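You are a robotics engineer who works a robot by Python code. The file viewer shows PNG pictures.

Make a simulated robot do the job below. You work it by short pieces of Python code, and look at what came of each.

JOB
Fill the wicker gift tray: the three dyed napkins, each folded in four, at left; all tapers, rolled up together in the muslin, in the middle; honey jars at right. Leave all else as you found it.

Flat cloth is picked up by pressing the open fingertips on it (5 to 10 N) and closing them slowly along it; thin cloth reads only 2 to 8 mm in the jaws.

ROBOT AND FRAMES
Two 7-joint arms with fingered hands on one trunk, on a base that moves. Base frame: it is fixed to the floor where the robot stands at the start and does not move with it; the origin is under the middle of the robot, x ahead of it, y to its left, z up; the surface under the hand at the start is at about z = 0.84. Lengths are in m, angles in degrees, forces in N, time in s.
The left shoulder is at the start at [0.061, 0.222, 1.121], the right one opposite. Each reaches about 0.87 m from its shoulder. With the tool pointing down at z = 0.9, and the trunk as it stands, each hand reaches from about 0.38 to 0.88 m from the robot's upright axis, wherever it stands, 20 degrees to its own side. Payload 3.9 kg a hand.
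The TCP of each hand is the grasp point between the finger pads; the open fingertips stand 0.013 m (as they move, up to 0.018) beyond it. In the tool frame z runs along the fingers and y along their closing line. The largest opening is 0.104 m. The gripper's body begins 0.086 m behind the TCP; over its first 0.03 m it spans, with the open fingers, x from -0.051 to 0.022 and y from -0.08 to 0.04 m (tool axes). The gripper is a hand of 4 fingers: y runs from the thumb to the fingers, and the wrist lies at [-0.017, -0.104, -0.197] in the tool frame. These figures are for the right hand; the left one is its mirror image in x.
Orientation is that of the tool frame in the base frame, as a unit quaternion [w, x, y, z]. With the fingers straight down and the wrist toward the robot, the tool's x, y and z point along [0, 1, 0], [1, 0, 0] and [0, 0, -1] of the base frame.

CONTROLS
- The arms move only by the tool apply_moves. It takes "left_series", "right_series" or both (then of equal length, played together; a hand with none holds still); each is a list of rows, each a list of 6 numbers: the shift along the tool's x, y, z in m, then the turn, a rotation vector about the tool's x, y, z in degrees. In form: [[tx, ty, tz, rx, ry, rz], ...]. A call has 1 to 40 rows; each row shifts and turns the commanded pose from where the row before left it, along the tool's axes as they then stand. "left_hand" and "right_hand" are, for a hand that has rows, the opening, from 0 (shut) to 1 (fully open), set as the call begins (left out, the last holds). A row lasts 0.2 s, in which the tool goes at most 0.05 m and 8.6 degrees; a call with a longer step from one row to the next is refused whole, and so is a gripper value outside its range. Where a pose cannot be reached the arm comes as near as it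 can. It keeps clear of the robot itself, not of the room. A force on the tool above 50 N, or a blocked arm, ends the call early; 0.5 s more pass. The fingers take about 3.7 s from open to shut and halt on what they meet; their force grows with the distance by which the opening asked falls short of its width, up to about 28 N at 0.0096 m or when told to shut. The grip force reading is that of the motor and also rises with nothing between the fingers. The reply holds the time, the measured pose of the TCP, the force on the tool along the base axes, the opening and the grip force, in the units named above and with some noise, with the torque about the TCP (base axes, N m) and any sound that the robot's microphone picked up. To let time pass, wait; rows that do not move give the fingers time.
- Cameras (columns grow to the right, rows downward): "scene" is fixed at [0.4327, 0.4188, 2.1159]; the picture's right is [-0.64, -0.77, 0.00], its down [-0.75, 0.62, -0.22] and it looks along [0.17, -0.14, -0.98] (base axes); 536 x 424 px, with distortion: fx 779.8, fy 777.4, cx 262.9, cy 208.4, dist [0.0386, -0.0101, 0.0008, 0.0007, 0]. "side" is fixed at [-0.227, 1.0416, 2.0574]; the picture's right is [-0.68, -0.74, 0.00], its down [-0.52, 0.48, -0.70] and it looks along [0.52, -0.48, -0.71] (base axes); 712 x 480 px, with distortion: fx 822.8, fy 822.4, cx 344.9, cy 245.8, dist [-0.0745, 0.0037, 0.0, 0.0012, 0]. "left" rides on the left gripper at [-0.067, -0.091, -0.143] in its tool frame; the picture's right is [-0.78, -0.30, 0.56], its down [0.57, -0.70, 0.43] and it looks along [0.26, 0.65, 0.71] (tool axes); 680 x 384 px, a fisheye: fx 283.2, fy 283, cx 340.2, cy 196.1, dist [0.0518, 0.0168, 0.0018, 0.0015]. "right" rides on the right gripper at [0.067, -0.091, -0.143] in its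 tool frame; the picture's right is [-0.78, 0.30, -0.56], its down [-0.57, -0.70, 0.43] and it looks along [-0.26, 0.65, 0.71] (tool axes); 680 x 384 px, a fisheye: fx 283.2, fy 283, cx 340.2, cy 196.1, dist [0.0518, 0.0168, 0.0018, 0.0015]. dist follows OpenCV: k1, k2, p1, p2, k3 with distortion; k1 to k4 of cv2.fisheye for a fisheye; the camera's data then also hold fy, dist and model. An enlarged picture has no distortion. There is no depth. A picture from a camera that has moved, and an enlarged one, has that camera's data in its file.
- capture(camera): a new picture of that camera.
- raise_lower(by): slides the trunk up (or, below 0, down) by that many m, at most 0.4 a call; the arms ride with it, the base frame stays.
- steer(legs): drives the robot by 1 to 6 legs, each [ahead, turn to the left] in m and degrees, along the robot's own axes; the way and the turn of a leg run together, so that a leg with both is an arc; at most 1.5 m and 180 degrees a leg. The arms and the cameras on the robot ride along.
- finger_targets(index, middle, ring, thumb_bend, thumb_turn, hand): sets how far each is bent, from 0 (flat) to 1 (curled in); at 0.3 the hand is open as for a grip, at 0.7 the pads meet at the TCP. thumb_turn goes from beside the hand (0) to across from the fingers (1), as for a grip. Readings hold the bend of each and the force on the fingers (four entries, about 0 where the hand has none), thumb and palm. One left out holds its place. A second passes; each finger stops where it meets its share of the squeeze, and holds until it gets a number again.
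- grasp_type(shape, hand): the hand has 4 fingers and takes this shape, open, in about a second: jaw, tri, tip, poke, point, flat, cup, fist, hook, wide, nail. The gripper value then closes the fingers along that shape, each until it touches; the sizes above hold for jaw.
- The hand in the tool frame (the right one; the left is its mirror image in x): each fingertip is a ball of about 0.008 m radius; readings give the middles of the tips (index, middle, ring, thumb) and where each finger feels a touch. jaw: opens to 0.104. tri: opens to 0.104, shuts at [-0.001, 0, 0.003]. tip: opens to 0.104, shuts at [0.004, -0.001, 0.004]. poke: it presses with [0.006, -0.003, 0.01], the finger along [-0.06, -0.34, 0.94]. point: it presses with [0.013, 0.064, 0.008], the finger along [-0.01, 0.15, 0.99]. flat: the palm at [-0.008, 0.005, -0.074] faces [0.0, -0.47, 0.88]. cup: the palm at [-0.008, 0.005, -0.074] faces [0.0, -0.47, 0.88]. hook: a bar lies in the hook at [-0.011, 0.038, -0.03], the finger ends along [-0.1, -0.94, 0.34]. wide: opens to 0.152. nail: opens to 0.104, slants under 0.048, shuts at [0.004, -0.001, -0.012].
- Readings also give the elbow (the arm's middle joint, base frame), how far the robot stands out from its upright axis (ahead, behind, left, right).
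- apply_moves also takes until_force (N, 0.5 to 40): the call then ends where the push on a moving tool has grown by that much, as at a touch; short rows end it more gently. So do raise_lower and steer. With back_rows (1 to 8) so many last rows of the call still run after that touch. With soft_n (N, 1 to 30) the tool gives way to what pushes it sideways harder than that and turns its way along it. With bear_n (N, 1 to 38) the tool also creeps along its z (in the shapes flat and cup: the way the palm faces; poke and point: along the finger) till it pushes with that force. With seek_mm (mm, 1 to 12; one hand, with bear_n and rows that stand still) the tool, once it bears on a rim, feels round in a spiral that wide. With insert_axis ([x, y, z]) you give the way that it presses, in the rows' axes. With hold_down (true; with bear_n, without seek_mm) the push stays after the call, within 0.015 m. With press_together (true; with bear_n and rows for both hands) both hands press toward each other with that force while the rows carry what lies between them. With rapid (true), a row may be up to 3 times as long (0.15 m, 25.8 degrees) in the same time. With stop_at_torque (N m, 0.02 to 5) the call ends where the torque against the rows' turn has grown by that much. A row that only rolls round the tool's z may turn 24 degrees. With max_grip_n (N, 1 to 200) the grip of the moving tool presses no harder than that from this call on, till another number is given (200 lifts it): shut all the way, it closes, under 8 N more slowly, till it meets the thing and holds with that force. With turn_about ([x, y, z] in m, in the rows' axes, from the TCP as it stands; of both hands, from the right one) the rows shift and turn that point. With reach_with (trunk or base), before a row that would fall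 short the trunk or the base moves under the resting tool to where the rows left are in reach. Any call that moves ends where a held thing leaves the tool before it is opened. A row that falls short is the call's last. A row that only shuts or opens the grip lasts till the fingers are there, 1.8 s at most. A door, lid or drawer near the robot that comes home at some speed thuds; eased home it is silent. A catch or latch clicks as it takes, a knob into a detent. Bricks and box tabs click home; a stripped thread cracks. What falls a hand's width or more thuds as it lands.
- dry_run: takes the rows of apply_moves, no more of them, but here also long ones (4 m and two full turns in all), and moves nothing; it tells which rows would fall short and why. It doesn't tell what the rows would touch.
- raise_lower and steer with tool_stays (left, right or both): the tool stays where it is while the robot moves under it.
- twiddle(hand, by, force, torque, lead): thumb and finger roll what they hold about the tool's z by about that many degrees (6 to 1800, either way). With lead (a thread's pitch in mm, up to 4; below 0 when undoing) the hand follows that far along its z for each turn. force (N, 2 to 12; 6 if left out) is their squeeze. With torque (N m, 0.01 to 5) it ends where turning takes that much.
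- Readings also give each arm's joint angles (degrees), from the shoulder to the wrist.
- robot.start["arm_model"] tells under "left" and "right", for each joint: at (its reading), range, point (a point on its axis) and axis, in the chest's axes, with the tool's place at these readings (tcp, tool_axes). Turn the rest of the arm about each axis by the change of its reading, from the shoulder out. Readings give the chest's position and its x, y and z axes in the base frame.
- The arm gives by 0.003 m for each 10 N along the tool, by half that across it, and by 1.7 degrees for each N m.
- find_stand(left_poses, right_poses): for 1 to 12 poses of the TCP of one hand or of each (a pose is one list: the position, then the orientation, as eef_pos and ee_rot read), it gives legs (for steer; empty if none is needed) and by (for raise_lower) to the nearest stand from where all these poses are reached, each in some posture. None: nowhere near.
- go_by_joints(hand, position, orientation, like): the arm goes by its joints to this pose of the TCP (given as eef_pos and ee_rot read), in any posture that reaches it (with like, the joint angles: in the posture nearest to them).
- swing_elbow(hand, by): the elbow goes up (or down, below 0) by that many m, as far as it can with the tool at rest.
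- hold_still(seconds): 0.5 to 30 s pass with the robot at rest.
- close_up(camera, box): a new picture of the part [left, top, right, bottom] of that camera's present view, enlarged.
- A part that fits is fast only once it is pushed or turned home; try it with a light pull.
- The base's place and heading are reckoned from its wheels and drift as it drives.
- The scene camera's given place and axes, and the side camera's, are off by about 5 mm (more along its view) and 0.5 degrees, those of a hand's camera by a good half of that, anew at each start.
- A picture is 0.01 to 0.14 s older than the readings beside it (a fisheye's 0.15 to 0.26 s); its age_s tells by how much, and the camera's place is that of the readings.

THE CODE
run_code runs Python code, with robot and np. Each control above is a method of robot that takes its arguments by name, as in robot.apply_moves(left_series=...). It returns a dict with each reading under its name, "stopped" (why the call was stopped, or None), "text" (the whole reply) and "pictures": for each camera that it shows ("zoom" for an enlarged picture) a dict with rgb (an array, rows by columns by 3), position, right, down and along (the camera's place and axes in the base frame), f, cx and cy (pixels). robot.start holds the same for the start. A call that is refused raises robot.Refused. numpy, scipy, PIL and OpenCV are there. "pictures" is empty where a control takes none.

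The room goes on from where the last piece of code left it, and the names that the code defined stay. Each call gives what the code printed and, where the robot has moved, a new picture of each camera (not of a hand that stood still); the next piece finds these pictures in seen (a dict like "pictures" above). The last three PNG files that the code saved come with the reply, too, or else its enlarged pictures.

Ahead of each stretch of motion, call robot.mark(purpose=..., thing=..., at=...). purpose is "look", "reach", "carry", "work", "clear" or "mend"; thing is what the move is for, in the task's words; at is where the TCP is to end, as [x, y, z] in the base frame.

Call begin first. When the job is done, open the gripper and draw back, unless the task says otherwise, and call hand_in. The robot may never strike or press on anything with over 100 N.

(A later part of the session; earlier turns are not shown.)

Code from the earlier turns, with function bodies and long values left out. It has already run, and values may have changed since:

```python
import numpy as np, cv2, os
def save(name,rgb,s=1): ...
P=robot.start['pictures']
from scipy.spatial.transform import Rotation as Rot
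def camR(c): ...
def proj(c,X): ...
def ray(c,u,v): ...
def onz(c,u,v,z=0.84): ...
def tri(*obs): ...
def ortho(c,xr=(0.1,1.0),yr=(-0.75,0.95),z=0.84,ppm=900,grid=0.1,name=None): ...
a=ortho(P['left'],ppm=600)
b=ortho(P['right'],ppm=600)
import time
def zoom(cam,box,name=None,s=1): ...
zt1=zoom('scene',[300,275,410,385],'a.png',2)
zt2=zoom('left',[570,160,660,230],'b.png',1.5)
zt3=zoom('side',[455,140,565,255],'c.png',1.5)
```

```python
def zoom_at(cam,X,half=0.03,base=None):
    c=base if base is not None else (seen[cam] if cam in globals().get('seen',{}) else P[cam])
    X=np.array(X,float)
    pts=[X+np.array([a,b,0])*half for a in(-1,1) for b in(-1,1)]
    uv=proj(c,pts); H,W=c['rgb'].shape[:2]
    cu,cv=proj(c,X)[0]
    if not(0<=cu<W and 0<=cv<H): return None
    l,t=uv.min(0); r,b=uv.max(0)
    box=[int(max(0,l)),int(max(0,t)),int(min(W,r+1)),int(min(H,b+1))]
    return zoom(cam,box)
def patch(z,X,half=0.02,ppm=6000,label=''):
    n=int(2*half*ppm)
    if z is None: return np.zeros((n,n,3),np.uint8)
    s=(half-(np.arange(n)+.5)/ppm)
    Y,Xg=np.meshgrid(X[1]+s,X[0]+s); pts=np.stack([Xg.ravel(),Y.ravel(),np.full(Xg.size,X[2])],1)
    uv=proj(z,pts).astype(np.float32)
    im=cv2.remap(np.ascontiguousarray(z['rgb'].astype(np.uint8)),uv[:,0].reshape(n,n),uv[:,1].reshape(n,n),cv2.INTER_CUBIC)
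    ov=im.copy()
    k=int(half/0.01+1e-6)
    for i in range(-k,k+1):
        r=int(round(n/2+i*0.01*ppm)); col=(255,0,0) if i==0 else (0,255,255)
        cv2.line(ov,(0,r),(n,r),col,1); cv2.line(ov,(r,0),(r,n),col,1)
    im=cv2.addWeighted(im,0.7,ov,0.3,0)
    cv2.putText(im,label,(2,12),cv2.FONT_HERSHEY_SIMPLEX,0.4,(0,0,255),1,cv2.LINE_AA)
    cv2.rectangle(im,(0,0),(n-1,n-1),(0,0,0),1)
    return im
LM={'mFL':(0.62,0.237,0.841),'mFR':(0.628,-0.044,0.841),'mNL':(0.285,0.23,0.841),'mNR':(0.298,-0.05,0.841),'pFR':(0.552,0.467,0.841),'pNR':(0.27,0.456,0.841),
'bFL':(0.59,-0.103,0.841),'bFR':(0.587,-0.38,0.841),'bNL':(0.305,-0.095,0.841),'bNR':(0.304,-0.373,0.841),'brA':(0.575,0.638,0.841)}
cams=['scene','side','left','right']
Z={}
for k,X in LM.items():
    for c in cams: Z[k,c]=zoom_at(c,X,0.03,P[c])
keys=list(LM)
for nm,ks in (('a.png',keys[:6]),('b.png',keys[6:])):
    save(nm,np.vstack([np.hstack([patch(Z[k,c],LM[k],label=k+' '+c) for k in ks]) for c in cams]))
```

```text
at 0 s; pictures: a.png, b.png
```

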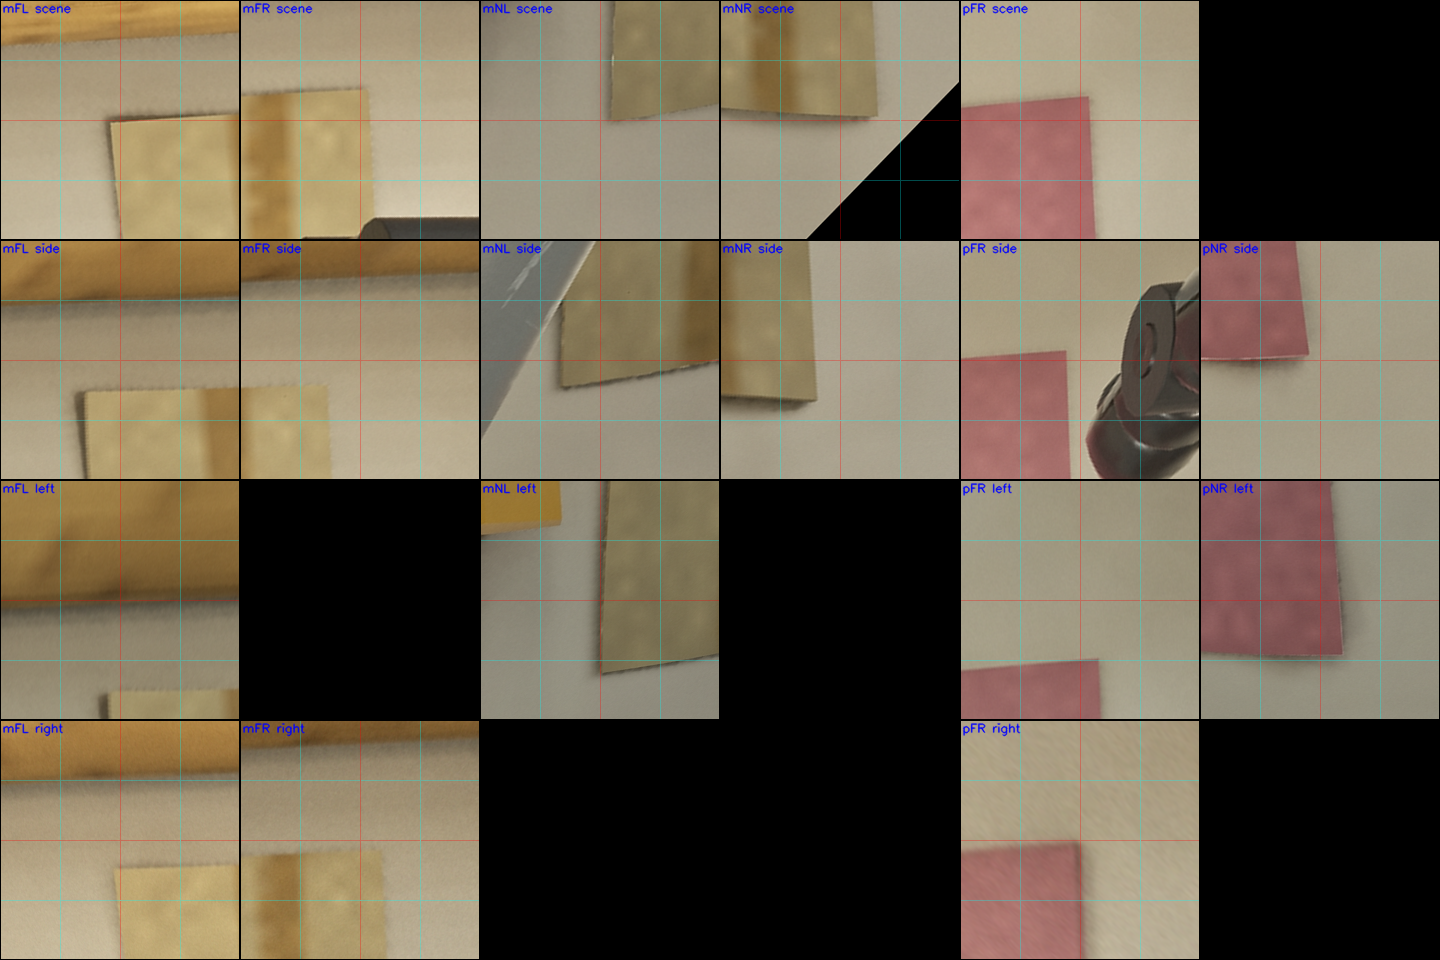

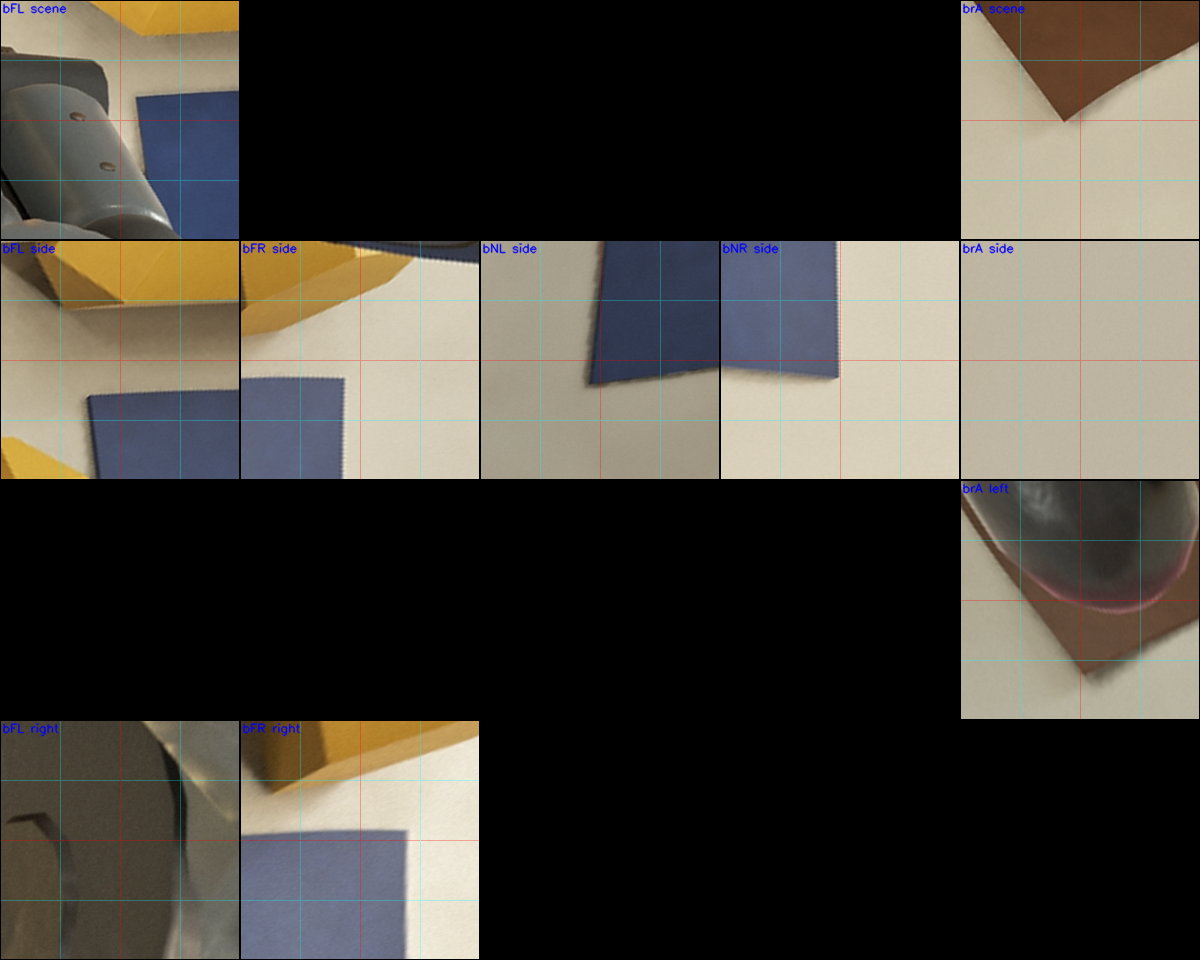

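```python
from scipy.optimize import least_squares
OB={'mFL':{'scene':(111,122),'side':(86,152),'left':(109,210),'right':(116,148)},
'mFR':{'scene':(126,89),'side':(88,145),'right':(143,129)},
'mNL':{'scene':(132,120),'side':(83,147),'left':(122,194)},
'mNR':{'scene':(158,116),'side':(97,160)},
'pFR':{'scene':(128,97),'side':(106,111),'left':(138,179),'right':(118,123)},
'pNR':{'side':(108,114),'left':(142,174)},
'bFL':{'scene':(137,97),'side':(90,156)},
'bFR':{'side':(104,138),'right':(167,111)},
'brA':{'scene':(104,121),'left':(124,194)}}
rays=[]
for k,o in OB.items():
    for c,(u,v) in o.items():
        X=np.array(LM[k])+np.array([(120-v)/6000,(120-u)/6000,0]); d=X-P[c]['position']; rays.append((k,c,d/np.linalg.norm(d)))
ks=list(OB)
def res(p):
    r=[];cc={c:p[6*i:6*i+6] for i,c in enumerate(cams)}; zt=p[24]
    for k,c,d in rays:
        i=ks.index(k); X=np.r_[p[25+2*i:27+2*i],zt]
        dd=Rot.from_rotvec(cc[c][3:]).apply(d); o=P[c]['position']+cc[c][:3]
        e=np.cross(dd,X-o); r+=list(e/0.0006)
    for c in cams:
        st,sr=(0.005,0.5) if c in('scene','side') else (0.0035,0.35)
        r+=list(cc[c][:3]/st*1.5)+list(cc[c][3:]/np.radians(sr)*1.5)
    r.append((zt-0.841)/0.01)
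    return np.array(r)
p0=np.r_[np.zeros(24),0.841,np.concatenate([LM[k][:2] for k in ks])]
s=least_squares(res,p0); p=s.x
print(s.cost)
for i,c in enumerate(cams): print(c,p[6*i:6*i+3],np.degrees(p[6*i+3:6*i+6]))
print('z',p[24]); 
for i,k in enumerate(ks): print(k,p[25+2*i:27+2*i])
CORR={c:p[6*i:6*i+6].copy() for i,c in enumerate(cams)}
# kinematics
AM=robot.start['arm_model']
def q2R(q): return Rot.from_quat([q[1],q[2],q[3],q[0]]).as_matrix()
def R2q(R): x=Rot.from_matrix(R).as_quat(); return [x[3],x[0],x[1],x[2]]
def rod(a,t):
    K=np.array([[0,-a[2],a[1]],[a[2],0,-a[0]],[-a[1],a[0],0]]); return np.eye(3)+np.sin(t)*K+(1-np.cos(t))*K@K
for h in AM:
    m=AM[h]; m['ax']=[np.array(a)/np.linalg.norm(a) for a in m['axis']]; m['pt']=np.array(m['point'])
    U,_,V=np.linalg.svd(np.array(m['tool_axes']).T); m['R0']=U@V
def fk(h,q):
    m=AM[h]; R=np.eye(3); t=np.zeros(3); pts=[];axs=[]
    for i in range(7):
        pts.append(R@m['pt'][i]+t); axs.append(R@m['ax'][i])
        Ri=rod(m['ax'][i],np.radians(q[i]-m['at'][i])); t=R@(m['pt'][i]-Ri@m['pt'][i])+t; R=R@Ri
    return R@np.array(m['tcp'])+t,R@m['R0'],np.array(pts),np.array(axs)
for h in AM:
    a,R,pts,axs=fk(h,AM[h]['at']); print(h,(pts-a)@R, axs[-1]@R)
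```

```text
7.747219557970614
scene [-0.0014 -0.0003 -0.0013] [-0.0551  0.2177 -0.3355]
side [-0.0037 -0.0004  0.0011] [-0.3283  0.1774  0.202 ]
left [ 0.0036 -0.0009  0.0013] [-0.0074 -0.217   0.0131]
right [-0.0011  0.0013 -0.0012] [-0.2337  0.1143 -0.1152]
z 0.8409730153928812
mFL [0.6123 0.2363]
mFR [ 0.6237 -0.0474]
mNL [0.2777 0.2277]
mNR [ 0.2899 -0.0569]
pFR [0.5494 0.4635]
pNR [0.2663 0.4512]
bFL [ 0.5842 -0.1076]
bFR [ 0.5861 -0.3894]
brA [0.5697 0.6379]
left [[-0.3599 -0.2791 -0.0695]
 [-0.291  -0.2878 -0.0718]
 [-0.2184 -0.3159 -0.0336]
 [-0.033  -0.3614  0.0401]
 [-0.0167 -0.2776 -0.034 ]
 [ 0.0168 -0.1044 -0.1965]
 [ 0.0167 -0.0713 -0.1526]] [-0.0001 -0.6018 -0.7987]
right [[-0.1883 -0.4332 -0.0982]
 [-0.2518 -0.4128 -0.1179]
 [-0.2908 -0.3362 -0.1296]
 [-0.3556 -0.1452 -0.1637]
 [-0.2564 -0.0976 -0.1896]
 [-0.0167 -0.1045 -0.1966]
 [-0.0168 -0.0714 -0.1526]] [0.     0.6019 0.7986]
at 0 s; pictures: none, as the robot has not moved
```

```python
R_start={h:q2R(robot.start[h+'_ee_rot']) for h in('left','right')}
HC={h:(R_start[h].T@CORR[h][:3]*0.5,R_start[h].T@CORR[h][3:]*0.7) for h in('left','right')}
ST=robot.start
def fix(c,name,st=None):
    c=dict(c)
    if name in('scene','side'): t,r=CORR[name][:3],CORR[name][3:]
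    else:
        R=q2R((st or ST)[name+'_ee_rot']); t,r=R@HC[name][0],R@HC[name][1]
    Rr=Rot.from_rotvec(r).as_matrix()
    c['position']=np.array(c['position'])+t
    for k in('right','down','along'): c[k]=Rr@np.array(c[k])
    return c
def cur(cam):
    return fix(robot.capture(camera=cam)['pictures'][cam],cam)
def zo(cam,xr,yr,z=0.841,ppm=3000,grid=0.02,name=None,tiles=(1,1)):
    base=robot.capture(camera=cam)['pictures'][cam]; H,W=base['rgb'].shape[:2]
    out=None
    xs=np.linspace(xr[0],xr[1],tiles[0]+1); ys=np.linspace(yr[0],yr[1],tiles[1]+1)
    full=ortho(fix(base,cam),xr,yr,z,ppm,0)
    for i in range(tiles[0]):
      for j in range(tiles[1]):
        pts=[[a,b,z] for a in np.linspace(xs[i],xs[i+1],4) for b in np.linspace(ys[j],ys[j+1],4)]
        uv=proj(fix(base,cam),pts); uv=uv[uv[:,0]>-5000]
        if len(uv)==0: continue
        l,t=uv.min(0)-3; r,b=uv.max(0)+3
        box=[int(max(0,l)),int(max(0,t)),int(min(W,r)),int(min(H,b))]
        if box[2]-box[0]<8 or box[3]-box[1]<8: continue
        try: zz=fix(zoom(cam,box),cam)
        except Exception as e: print(e); continue
        im=ortho(zz,xr,yr,z,ppm,0); m=dict(zz); m['rgb']=np.full_like(zz['rgb'],255); mk=ortho(m,xr,yr,z,ppm,0)[...,0]>=255
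        mk=cv2.erode(mk.astype(np.uint8),np.ones((5,5),np.uint8))>0
        X=np.arange(xr[1],xr[0],-1/ppm)[:,None]; Y=np.arange(yr[1],yr[0],-1/ppm)[None,:]
        mk&=(X>=xs[i]-1e-6)&(X<=xs[i+1]+1e-6)&(Y>=ys[j]-1e-6)&(Y<=ys[j+1]+1e-6)
        full[mk]=im[mk]
    im=gridit(full,xr,yr,ppm,grid) if grid else full
    if name: save(name,im)
    return im
def gridit(im,xr,yr,ppm,grid):
    im=np.ascontiguousarray(im); ov=im.copy()
    X=np.arange(np.ceil(xr[0]/grid-1e-6)*grid,xr[1],grid); Y=np.arange(np.ceil(yr[0]/grid-1e-6)*grid,yr[1],grid)
    for x in X: r=int(round((xr[1]-x)*ppm)); cv2.line(ov,(0,r),(im.shape[1],r),(0,255,255),1)
    for y in Y: r=int(round((yr[1]-y)*ppm)); cv2.line(ov,(r,0),(r,im.shape[0]),(0,255,255),1)
    im=cv2.addWeighted(im,0.75,ov,0.25,0)
    for x in X: r=int(round((xr[1]-x)*ppm)); cv2.putText(im,'%.2f'%x,(2,r-2),cv2.FONT_HERSHEY_SIMPLEX,0.4,(255,0,0),1,cv2.LINE_AA)
    for y in Y: r=int(round((yr[1]-y)*ppm)); cv2.putText(im,'%.2f'%y,(r+2,12),cv2.FONT_HERSHEY_SIMPLEX,0.4,(255,0,0),1,cv2.LINE_AA)
    return im
t=time.time()
zo('side',(0.34,0.90),(-0.44,-0.02),z=0.861,ppm=2200,name='a.png',tiles=(2,2))
zo('scene',(0.26,0.68),(-0.40,0.32),z=0.861,ppm=2000,name='b.png',tiles=(2,3))
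print(time.time()-t)
```

```text
7.714019775390625
at 0 s; pictures: a.png, b.png
```

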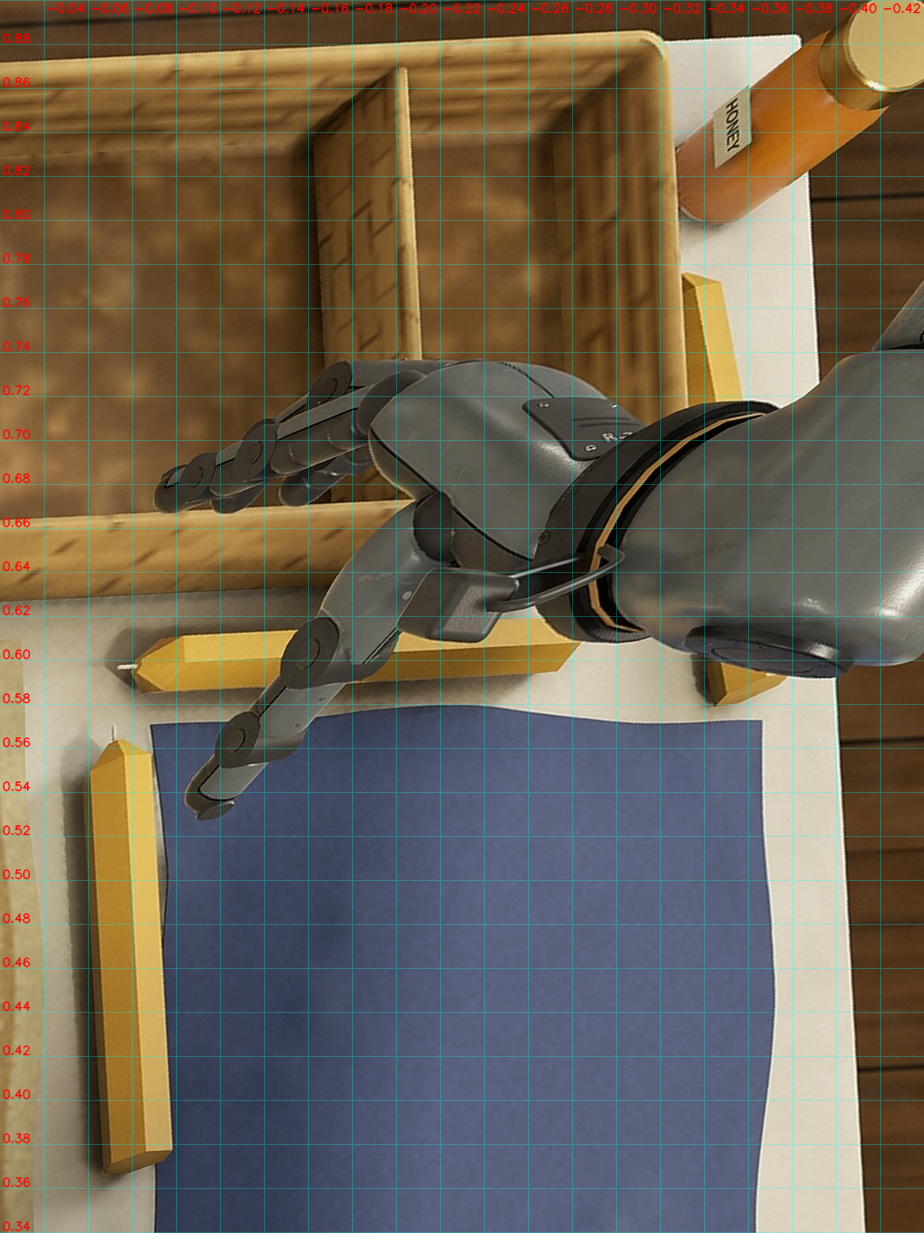

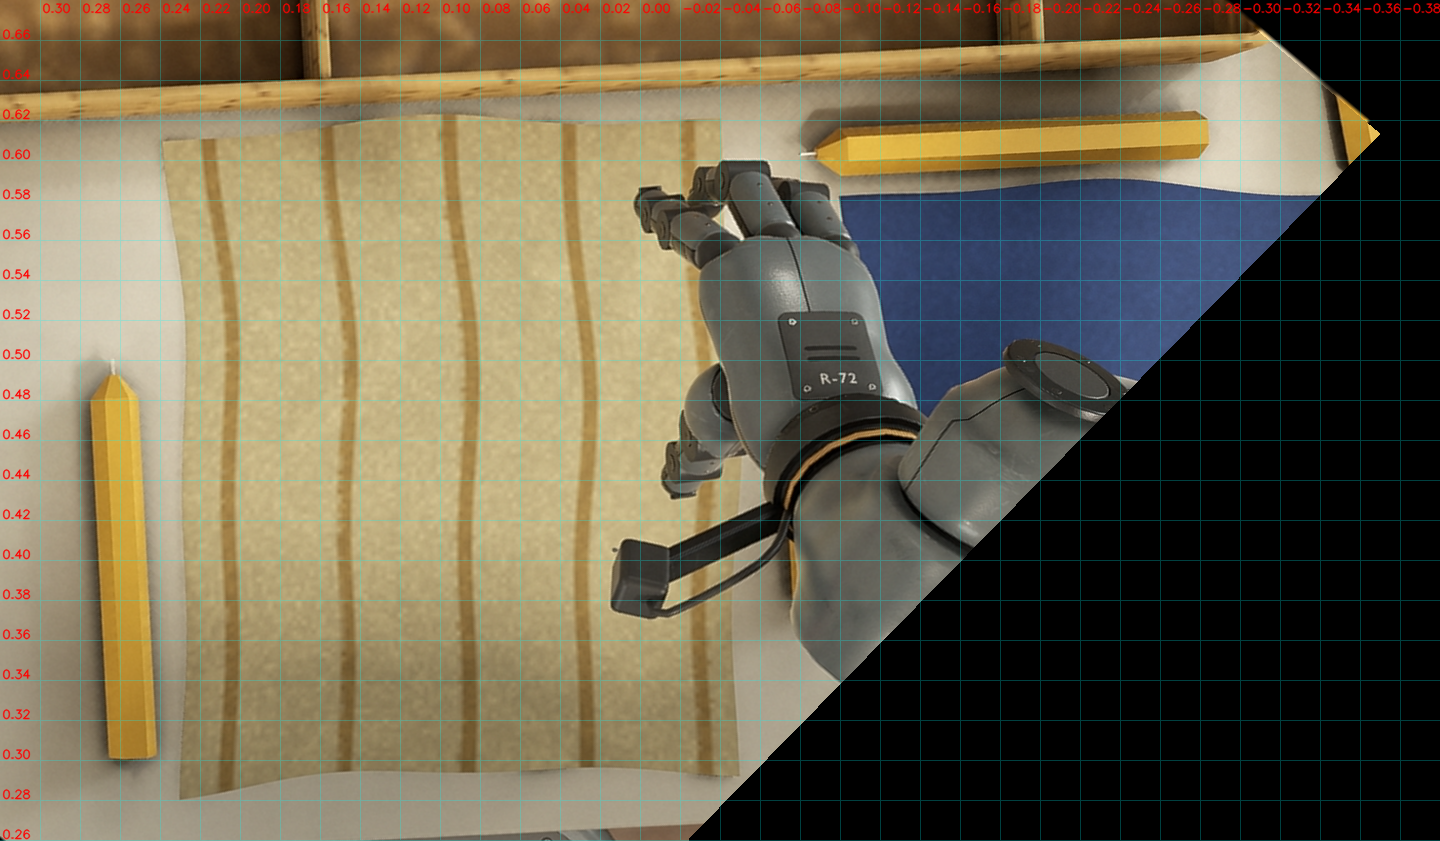

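```python
def Rz(a): return Rot.from_euler('z',a,degrees=True).as_matrix()
RD=np.array([[0,1,0],[1,0,0],[0,0,-1.]]).T
def ori(yaw=0,pitch=0,roll=0):
    # pitch>0: wrist goes up/over (fingers point back toward the thumb side); roll about tool y
    return Rz(yaw)@Rot.from_euler('y',pitch,degrees=True).as_matrix()@Rot.from_euler('x',roll,degrees=True).as_matrix()@RD
def chest(st=None):
    st=st or ST
    return np.array(st['chest position']),np.array(st['chest axes']).T
def ik(h,p,R,q0,C=None,iters=80,null=None):
    c,Rc=C if C is not None else chest()
    p=Rc.T@(np.array(p)-c); R=Rc.T@R; q=np.array(q0,float); rg=np.array(AM[h]['range'])
    for it in range(iters):
        a,Ra,pts,axs=fk(h,q); e=np.r_[p-a,Rot.from_matrix(R@Ra.T).as_rotvec()*0.2]
        if np.linalg.norm(e)<2e-4: break
        J=np.vstack([np.cross(axs,a-pts).T,axs.T*0.2])
        dq=J.T@np.linalg.solve(J@J.T+1e-4*np.eye(6),e)
        n=np.abs(dq).max()
        if n>0.3: dq*=0.3/n
        q=np.clip(q+np.degrees(dq),rg[:,0],rg[:,1])
    return q,np.linalg.norm(e),pts@Rc.T+c
def pose(h,st=None):
    st=st or ST; return np.array(st[h+'_eef_pos']),q2R(st[h+'_ee_rot'])
def rowof(p0,R0,p1,R1):
    return list(R0.T@(np.array(p1)-p0))+list(np.degrees(Rot.from_matrix(R0.T@R1).as_rotvec()))
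def dry(**kw):
    a={}
    for h,wps in kw.items():
        p,R=pose(h); rows=[]
        for p1,R1 in wps: rows.append([float(x) for x in rowof(p,R,p1,R1)]); p,R=np.array(p1),R1
        a[h+'_series']=rows
    return robot.dry_run(**a)['text']
print(dry(left=[((0.42,0.2,1.0),ori(0)),((0.445,-0.145,0.95),ori(0)),((0.445,-0.145,0.855),ori(0)),((0.40,-0.145,1.0),ori(0))],right=[((0.48,-0.15,1.0),ori(0)),((0.445,-0.345,0.95),ori(0)),((0.445,-0.345,0.855),ori(0)),((0.40,-0.345,1.0),ori(0))]))
def P7(p,R): return [float(x) for x in p]+[float(x) for x in R2q(R)]
print(robot.find_stand(left_poses=[P7((0.445,-0.145,0.855),ori(0)),P7((0.38,-0.145,1.0),ori(0))],right_poses=[P7((0.445,-0.345,0.855),ori(0)),P7((0.38,-0.345,1.0),ori(0))])['text'])
print(robot.find_stand(left_poses=[P7((0.41,0.53,0.855),ori(0)),P7((0.35,0.53,1.0),ori(0))],right_poses=[P7((0.41,0.33,0.855),ori(0)),P7((0.35,0.33,1.0),ori(0))])['text'])
```

```text
left hand would fall short: row 1, 2, 3, 4 (row 1: joint 4 at its end (1 is at the shoulder); short by 0.217 m and 0.0 degrees; another posture of the arm reaches the last pose; with reach_with the robot looks for a place from which the rows are in reach)
left fingertips at the last pose, as now bent (base frame): [[0.458, -0.157, 0.997], [0.459, -0.134, 0.996], [0.459, -0.11, 1.0], [0.339, -0.145, 0.999]]
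right fingertips at the last pose, as now bent (base frame): [[0.459, -0.333, 0.997], [0.46, -0.356, 0.995], [0.459, -0.38, 0.999], [0.34, -0.345, 0.998]]
legs: []
by: 0.0
legs: [[0.0, -90.0], [-0.075, 0.0], [0.0, 90.0]]
by: 0.0
at 0 s; pictures: scene, side
```

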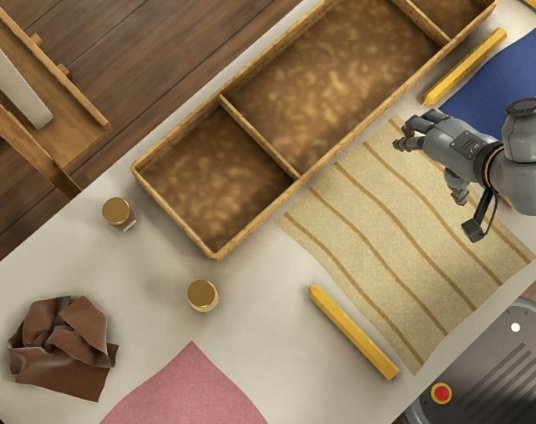

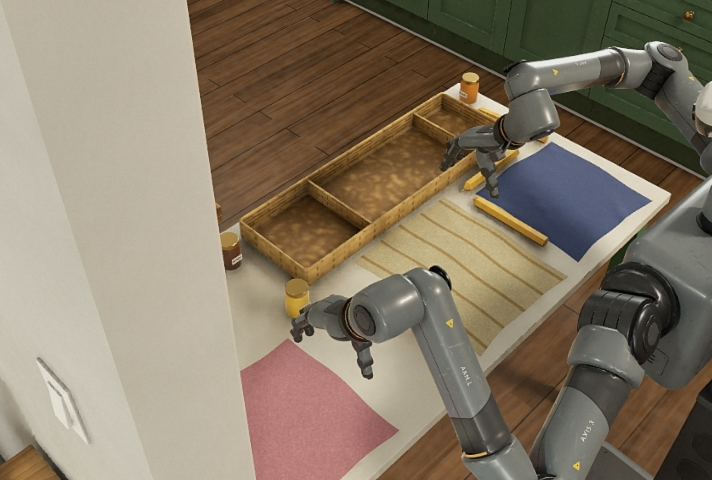

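```python
rng=np.random.default_rng(0)
def CH(head=0,dz=0,xy=(0,0)): return (np.array([xy[0],xy[1],1.119+dz]),Rz(head))
def margin(h,q):
    rg=np.array(AM[h]['range']); return np.minimum(q-rg[:,0],rg[:,1]-q)
def family(h,p,R,C,n=24):
    sg=1 if h=='left' else -1; out=[]
    for i in range(n):
        q0=np.array([rng.uniform(-30,130),rng.uniform(0,100),sg*rng.uniform(-20,120),rng.uniform(40,130),sg*rng.uniform(0,150),-sg*rng.uniform(20,110),sg*rng.uniform(-60,150)])
        q,e,pts=ik(h,p,R,q0,C,iters=40)
        if e<1e-3 and q[5]*sg<0 and pts[3,2]>0.93: out.append((margin(h,q).min(),q,pts))
    out.sort(key=lambda t:-t[0]); return out
def best(h,p,R,C,label=''):
    f=family(h,p,R,C)
    if not f: print(label,h,'none'); return
    print(label,h,'m %.0f'%f[0][0],np.round(f[0][1]).astype(int),'elbow',np.round(f[0][2][3],2))
for dz in (0,0.15,0.28):
  for hd in (0,-20):
    C=CH(hd,dz)
    for z in (0.855,1.02):
        best('left',(0.445,-0.145,z),ori(0),C,f'dz{dz} hd{hd} z{z}')
        best('right',(0.445,-0.345,z),ori(0),C,f'dz{dz} hd{hd} z{z}')
```

```text
dz0 hd0 z0.855 left m 28 [ 89  22 -92 114  47 -87 117] elbow [0.38 0.21 1.13]
dz0 hd0 z0.855 right m 22 [ -44   99   28  120 -108   39 -145] elbow [ 0.06 -0.51  1.17]
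dz0 hd0 z1.02 left m 15 [  96   26  -71  116   63 -100  106] elbow [0.38 0.22 1.18]
dz0 hd0 z1.02 right m 13 [ -13   80   36  120 -100   80 -159] elbow [ 0.06 -0.51  1.09]
dz0 hd-20 z0.855 left m 14 [ 74  45 -87 130  41 -99 122] elbow [0.45 0.2  1.09]
dz0 hd-20 z0.855 right m 33 [  91   81 -103  111 -107   35 -139] elbow [ 0.07 -0.51  1.21]
dz0 hd-20 z1.02 left m 7 [  87   50  -67  133   67 -108  115] elbow [0.45 0.21 1.18]
dz0 hd-20 z1.02 right m 17 [  70   86  -54  111  -92   63 -155] elbow [ 0.04 -0.52  1.18]
dz0.15 hd0 z0.855 left m 29 [ 54  12 -90  95  15 -86 103] elbow [0.32 0.22 1.1 ]
dz0.15 hd0 z0.855 right m 25 [  17   93  -50  113 -139   30 -122] elbow [ 0.12 -0.51  1.27]
dz0.15 hd0 z1.02 left m 27 [ 90  22 -91 115  49 -88 116] elbow [0.38 0.21 1.29]
dz0.15 hd0 z1.02 right m 20 [  14  122  -35  124  -98   25 -140] elbow [ 0.08 -0.48  1.41]
dz0.15 hd-20 z0.855 left m 26 [  7   7 -51 102 -26 -89  71] elbow [0.2  0.18 0.98]
dz0.15 hd-20 z0.855 right m 33 [  52   68  -76  100 -131   35 -137] elbow [ 0.08 -0.51  1.22]
dz0.15 hd-20 z1.02 left m 13 [  71   45  -82  130   41 -102  119] elbow [0.44 0.21 1.23]
dz0.15 hd-20 z1.02 right m 29 [  78   83  -86  112 -107   41 -143] elbow [ 0.06 -0.52  1.33]
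dz0.28 hd0 z0.855 left m 24 [ 33   1 -84  67  -6 -69  96] elbow [0.23 0.18 1.15]
dz0.28 hd0 z0.855 right m 18 [  -3   63  -31   92 -146   27 -146] elbow [ 0.08 -0.47  1.25]
dz0.28 hd0 z1.02 left m 25 [ 56  13 -87  99  18 -90 102] elbow [0.33 0.22 1.24]
dz0.28 hd0 z1.02 right m 28 [   6   96  -35  116 -131   31 -128] elbow [ 0.1  -0.51  1.42]
dz0.28 hd-20 z0.855 left m 38 [ 15  15 -65  83 -18 -75  94] elbow [0.24 0.2  1.13]
dz0.28 hd-20 z0.855 right m 24 [  34   51  -66   79 -140   27 -147] elbow [ 0.08 -0.47  1.25]
dz0.28 hd-20 z1.02 left m 23 [  5   2 -47 105 -29 -92  64] elbow [0.18 0.16 1.11]
dz0.28 hd-20 z1.02 right m 38 [  65   72  -87  104 -126   33 -132] elbow [ 0.09 -0.51  1.4 ]
at 0 s; pictures: none, as the robot has not moved
```

```python
LOG=[]
def upd(r,quiet=False):
    global ST
    ST=r; LOG.append(r['text'])
    if not quiet: show(r)
    return r
def ypr(R):
    return np.round(Rot.from_matrix(R@RD.T).as_euler('ZYX',degrees=True),1)
def show(r=None,hands=('left','right')):
    r=r or ST
    print('t',r['time'],'stopped:',r['stopped'],'base',r.get('robot x, y, heading'),'chest z',r['chest position'][2])
    for h in hands:
        print(' ',h,np.array(r[h+'_eef_pos']),'ypr',ypr(q2R(r[h+'_ee_rot'])),'F',np.array(r[h+'_contact_force']),'open',r[h+'_opening'],'grip',r[h+'_finger_force'],'ff',r[h+'_finger forces'],'\n      q',np.round(r[h+'_joint angles']).astype(int),'elbow',np.round(r[h+'_elbow'],2))
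    for l in r['text'].split('\n'):
        k=l.split(':')[0]
        if not(k.startswith('left_') or k.startswith('right_') or k in('time','trunk travel left (down, up)','robot x, y, heading','stands out','chest position','chest axes')): print('  |',l)
def plan(paths,v=0.04,w=6.5,W=2.0):
    # paths: {hand:[(p,R[,speed]),...]} equal counts ; returns rows and poses
    hs=list(paths); n=len(paths[hs[0]]); K={}
    for h in hs:
        p,R=pose(h); ps=[p]; Rs=[R]
        for wp in paths[h]:
            ps.append(np.array(wp[0],float) if wp[0] is not None else ps[-1]); Rs.append(wp[1] if wp[1] is not None else Rs[-1])
        K[h]=(np.array(ps),Rot.from_matrix(np.array(Rs)))
    T=[0]
    for i in range(n):
        c=1e-3
        for h in hs:
            ps,Rs=K[h]; vv=paths[h][i][2] if len(paths[h][i])>2 else v
            c=max(c,np.linalg.norm(ps[i+1]-ps[i])/vv,np.degrees((Rs[i].inv()*Rs[i+1]).magnitude())/w)
        T.append(T[-1]+c)
    T=np.array(T); N=int(np.ceil(T[-1]+W)); T*= (N-W)/T[-1]
    from scipy.spatial.transform import Slerp
    out={};PP={}
    for h in hs:
        ps,Rs=K[h]; sl=Slerp(T,Rs); rows=[]; p,R=ps[0],Rs[0].as_matrix(); PP[h]=[]
        for k in range(1,N+1):
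            ts=np.clip(np.linspace(k-W,k,21),0,T[-1])
            p1=np.array([np.interp(ts,T,ps[:,j]).mean() for j in range(3)]); R1=sl(ts).mean().as_matrix()
            rows.append([float(x) for x in rowof(p,R,p1,R1)]); p,R=p1,R1; PP[h].append((p,R))
        out[h]=rows
    return out,PP
def OP(m): return float(np.clip(m/0.104,0,1))
def move(left=None,right=None,lo=None,ro=None,v=0.04,w=6.5,W=2.0,test=False,check=True,quiet=False,**kw):
    paths={h:x for h,x in(('left',left),('right',right)) if x is not None}
    rows,PP=plan(paths,v,w,W); N=len(next(iter(rows.values())))
    if test or check:
        k=int(np.ceil(N/40)); a={}
        for h in rows:
            sel=PP[h][k-1::k]+([PP[h][-1]] if N%k else []); p,R=pose(h); rr=[]
            for p1,R1 in sel[:40]: rr.append([float(x) for x in rowof(p,R,p1,R1)]); p,R=p1,R1
            a[h+'_series']=rr
        tx=robot.dry_run(**a)['text']; bad='short' in tx
        if test or bad: print(N,'rows;','\n'.join(l for l in tx.split('\n') if 'fingertips' not in l) or 'ok')
        if test: return not bad
        if bad: raise RuntimeError('would fall short')
    for i in range(0,N,40):
        a={h+'_series':rows[h][i:i+40] for h in rows}
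        if i==0:
            if lo is not None: a['left_hand']=OP(lo)
            if ro is not None: a['right_hand']=OP(ro)
        r=upd(robot.apply_moves(**a,**kw),True)
        if r['stopped']: break
    if not quiet: show(r,tuple(rows))
    return r
def mark(p,t,at): robot.mark(purpose=p,thing=t,at=[float(x) for x in at])
mark('reach','blue napkin',(0.445,-0.145,0.90))
upd(robot.raise_lower(by=0.15,tool_stays='both'))
move(left=[((0.44,0.25,1.03),ori(0)),((0.445,-0.10,0.96),ori(0)),((0.445,-0.145,0.90),ori(0))],right=[((0.48,-0.15,1.0),ori(0)),((0.445,-0.345,0.96),ori(0)),((0.445,-0.345,0.90),ori(0))],test=True)
```

```text
t 2.7 stopped: None base [-0.0, 0.0014, 0.1] chest z 1.2671
  left [0.3472 0.5146 1.0465] ypr [ 0.3  0.2 -0.3] F [-0.2  0.2  0.1] open 0.1038 grip 0.2 ff [0.0, 0.0, 0.1, 0.0, 0.0, 0.1] 
      q [-34  44  46 132  67 -79  -2] elbow [-0.06  0.43  1.1 ]
  right [0.5026 0.0361 1.0205] ypr [0.1 0.1 0.2] F [ 0.  -0.5 -0.1] open 0.1038 grip 0.1 ff [0.0, 0.1, 0.1, 0.0, 0.0, 0.0] 
      q [  79   41  -72  107 -130   83  -96] elbow [ 0.36 -0.32  1.27]
20 rows; every row is in reach
at 3 s; pictures: scene, side
```

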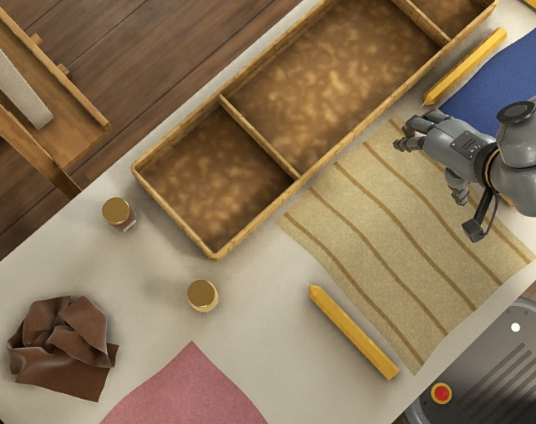

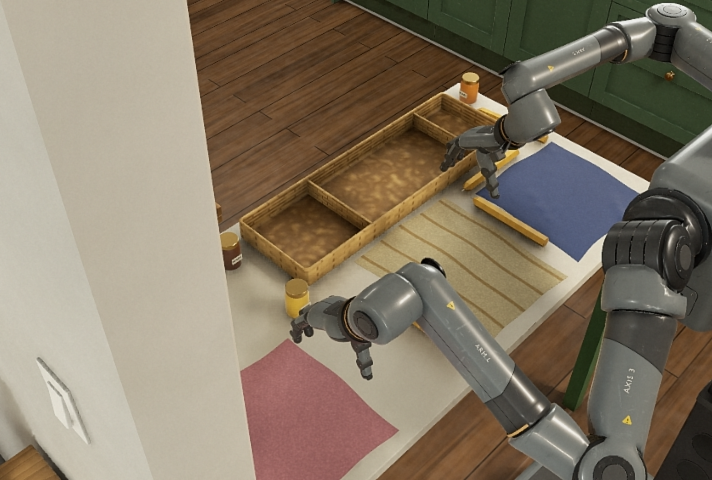

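```python
mark('reach','blue napkin',(0.445,-0.148,0.855))
t=time.time()
move(left=[((0.44,0.25,1.03),ori(0)),((0.445,-0.10,0.95),ori(0)),((0.445,-0.148,0.885),ori(0))],right=[((0.48,-0.15,1.0),ori(0)),((0.445,-0.335,0.95),ori(0)),((0.445,-0.345,0.885),ori(0))],lo=0.05,ro=0.05)
print(time.time()-t)
print(ST['left_fingertips'],ST['right_fingertips'],ST['left_bend'])
```

```text
t 8.2 stopped: None base [-0.0, 0.0014, 0.1] chest z 1.2688
  left [ 0.4446 -0.1487  0.8849] ypr [0.  0.  0.2] F [-0.4  0.2 -0.1] open 0.0501 grip 0.0 ff [0.1, 0.0, 0.0, 0.0, 0.0, 0.0] 
      q [ 27   0 -68  92 -11 -91  75] elbow [0.21 0.18 1.02]
  right [ 0.4455 -0.3441  0.8852] ypr [ 0.2 -0.1  0.2] F [-0.3  0.   0.2] open 0.0498 grip 0.0 ff [0.0, 0.0, 0.0, 0.0, 0.1, 0.0] 
      q [  51  100  -84  118 -138   27 -114] elbow [ 0.14 -0.5   1.32]
  | left joints allow a turn about the tool's z of: [190.0, -10.0]
  | right joints allow a turn about the tool's z of: [330.0, -10.0]
2.088324785232544
[[-0.0098, 0.0324, 0.0037], [0.0111, 0.0325, 0.0042], [0.0329, 0.0332, 0.0004], [0.0006, -0.0343, 0.0026]] [[0.0097, 0.0329, 0.004], [-0.0113, 0.0323, 0.0041], [-0.0324, 0.0329, 0.0012], [-0.0008, -0.0348, 0.0027]] [0.51, 0.51, 0.51, 0.52, 1.0]
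at 8 s; pictures: scene, right, left, side
```

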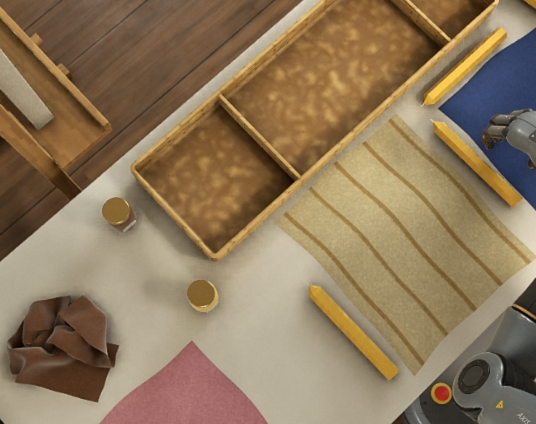

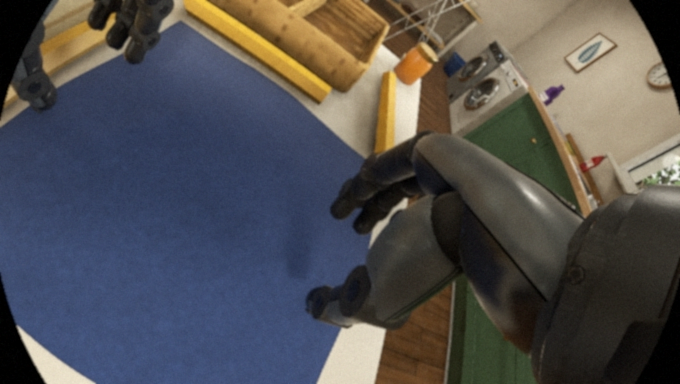

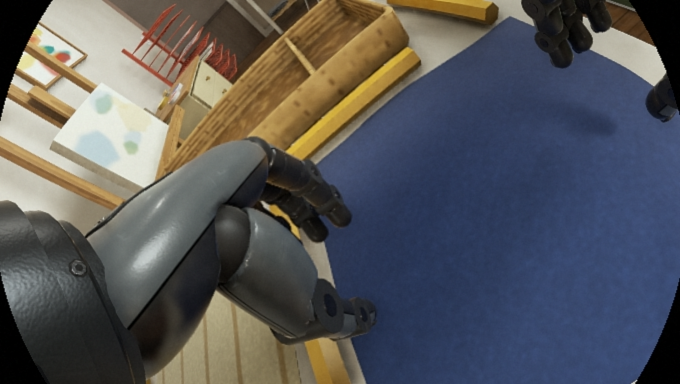

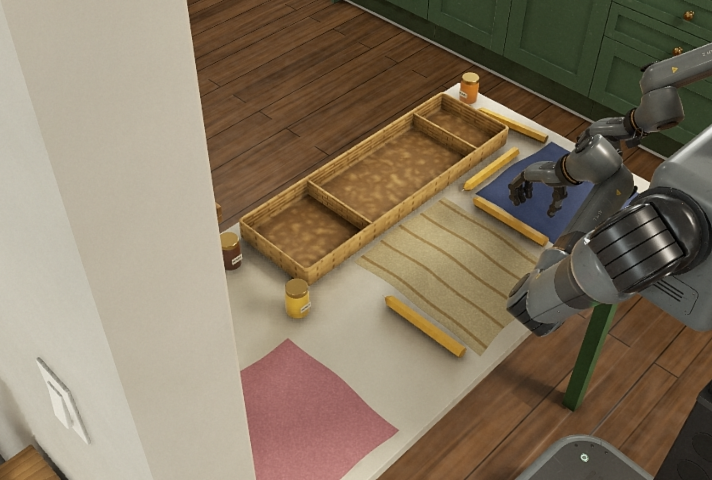

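```python
def tips(h,st=None):
    st=st or ST; p,R=pose(h,st); return np.array(st[h+'_fingertips'])@R.T+p
def both(xr,yr,z=0.841,ppm=2000,grid=0.02,cs=('left','right'),name='a.png',ax=1,marks=True):
    ims=[]
    for c in cs:
        im=ortho(cur(c),xr,yr,z,ppm,0); im=gridit(im,xr,yr,ppm,grid)
        if marks:
          for h in('left','right'):
            for t_ in tips(h): cv2.circle(im,(int((yr[1]-t_[1])*ppm),int((xr[1]-t_[0])*ppm)),int(0.008*ppm),(255,0,255),1,cv2.LINE_AA)
        cv2.putText(im,c,(40,30),cv2.FONT_HERSHEY_SIMPLEX,0.6,(0,255,0),1)
        ims.append(im)
    save(name,np.concatenate(ims,ax))
both((0.26,0.68),(-0.44,-0.04))
zoom('left',[500,0,680,140],'b.png'); zoom('right',[0,0,190,130],'c.png')
```

```text
at 8 s; pictures: a.png, b.png, c.png
```

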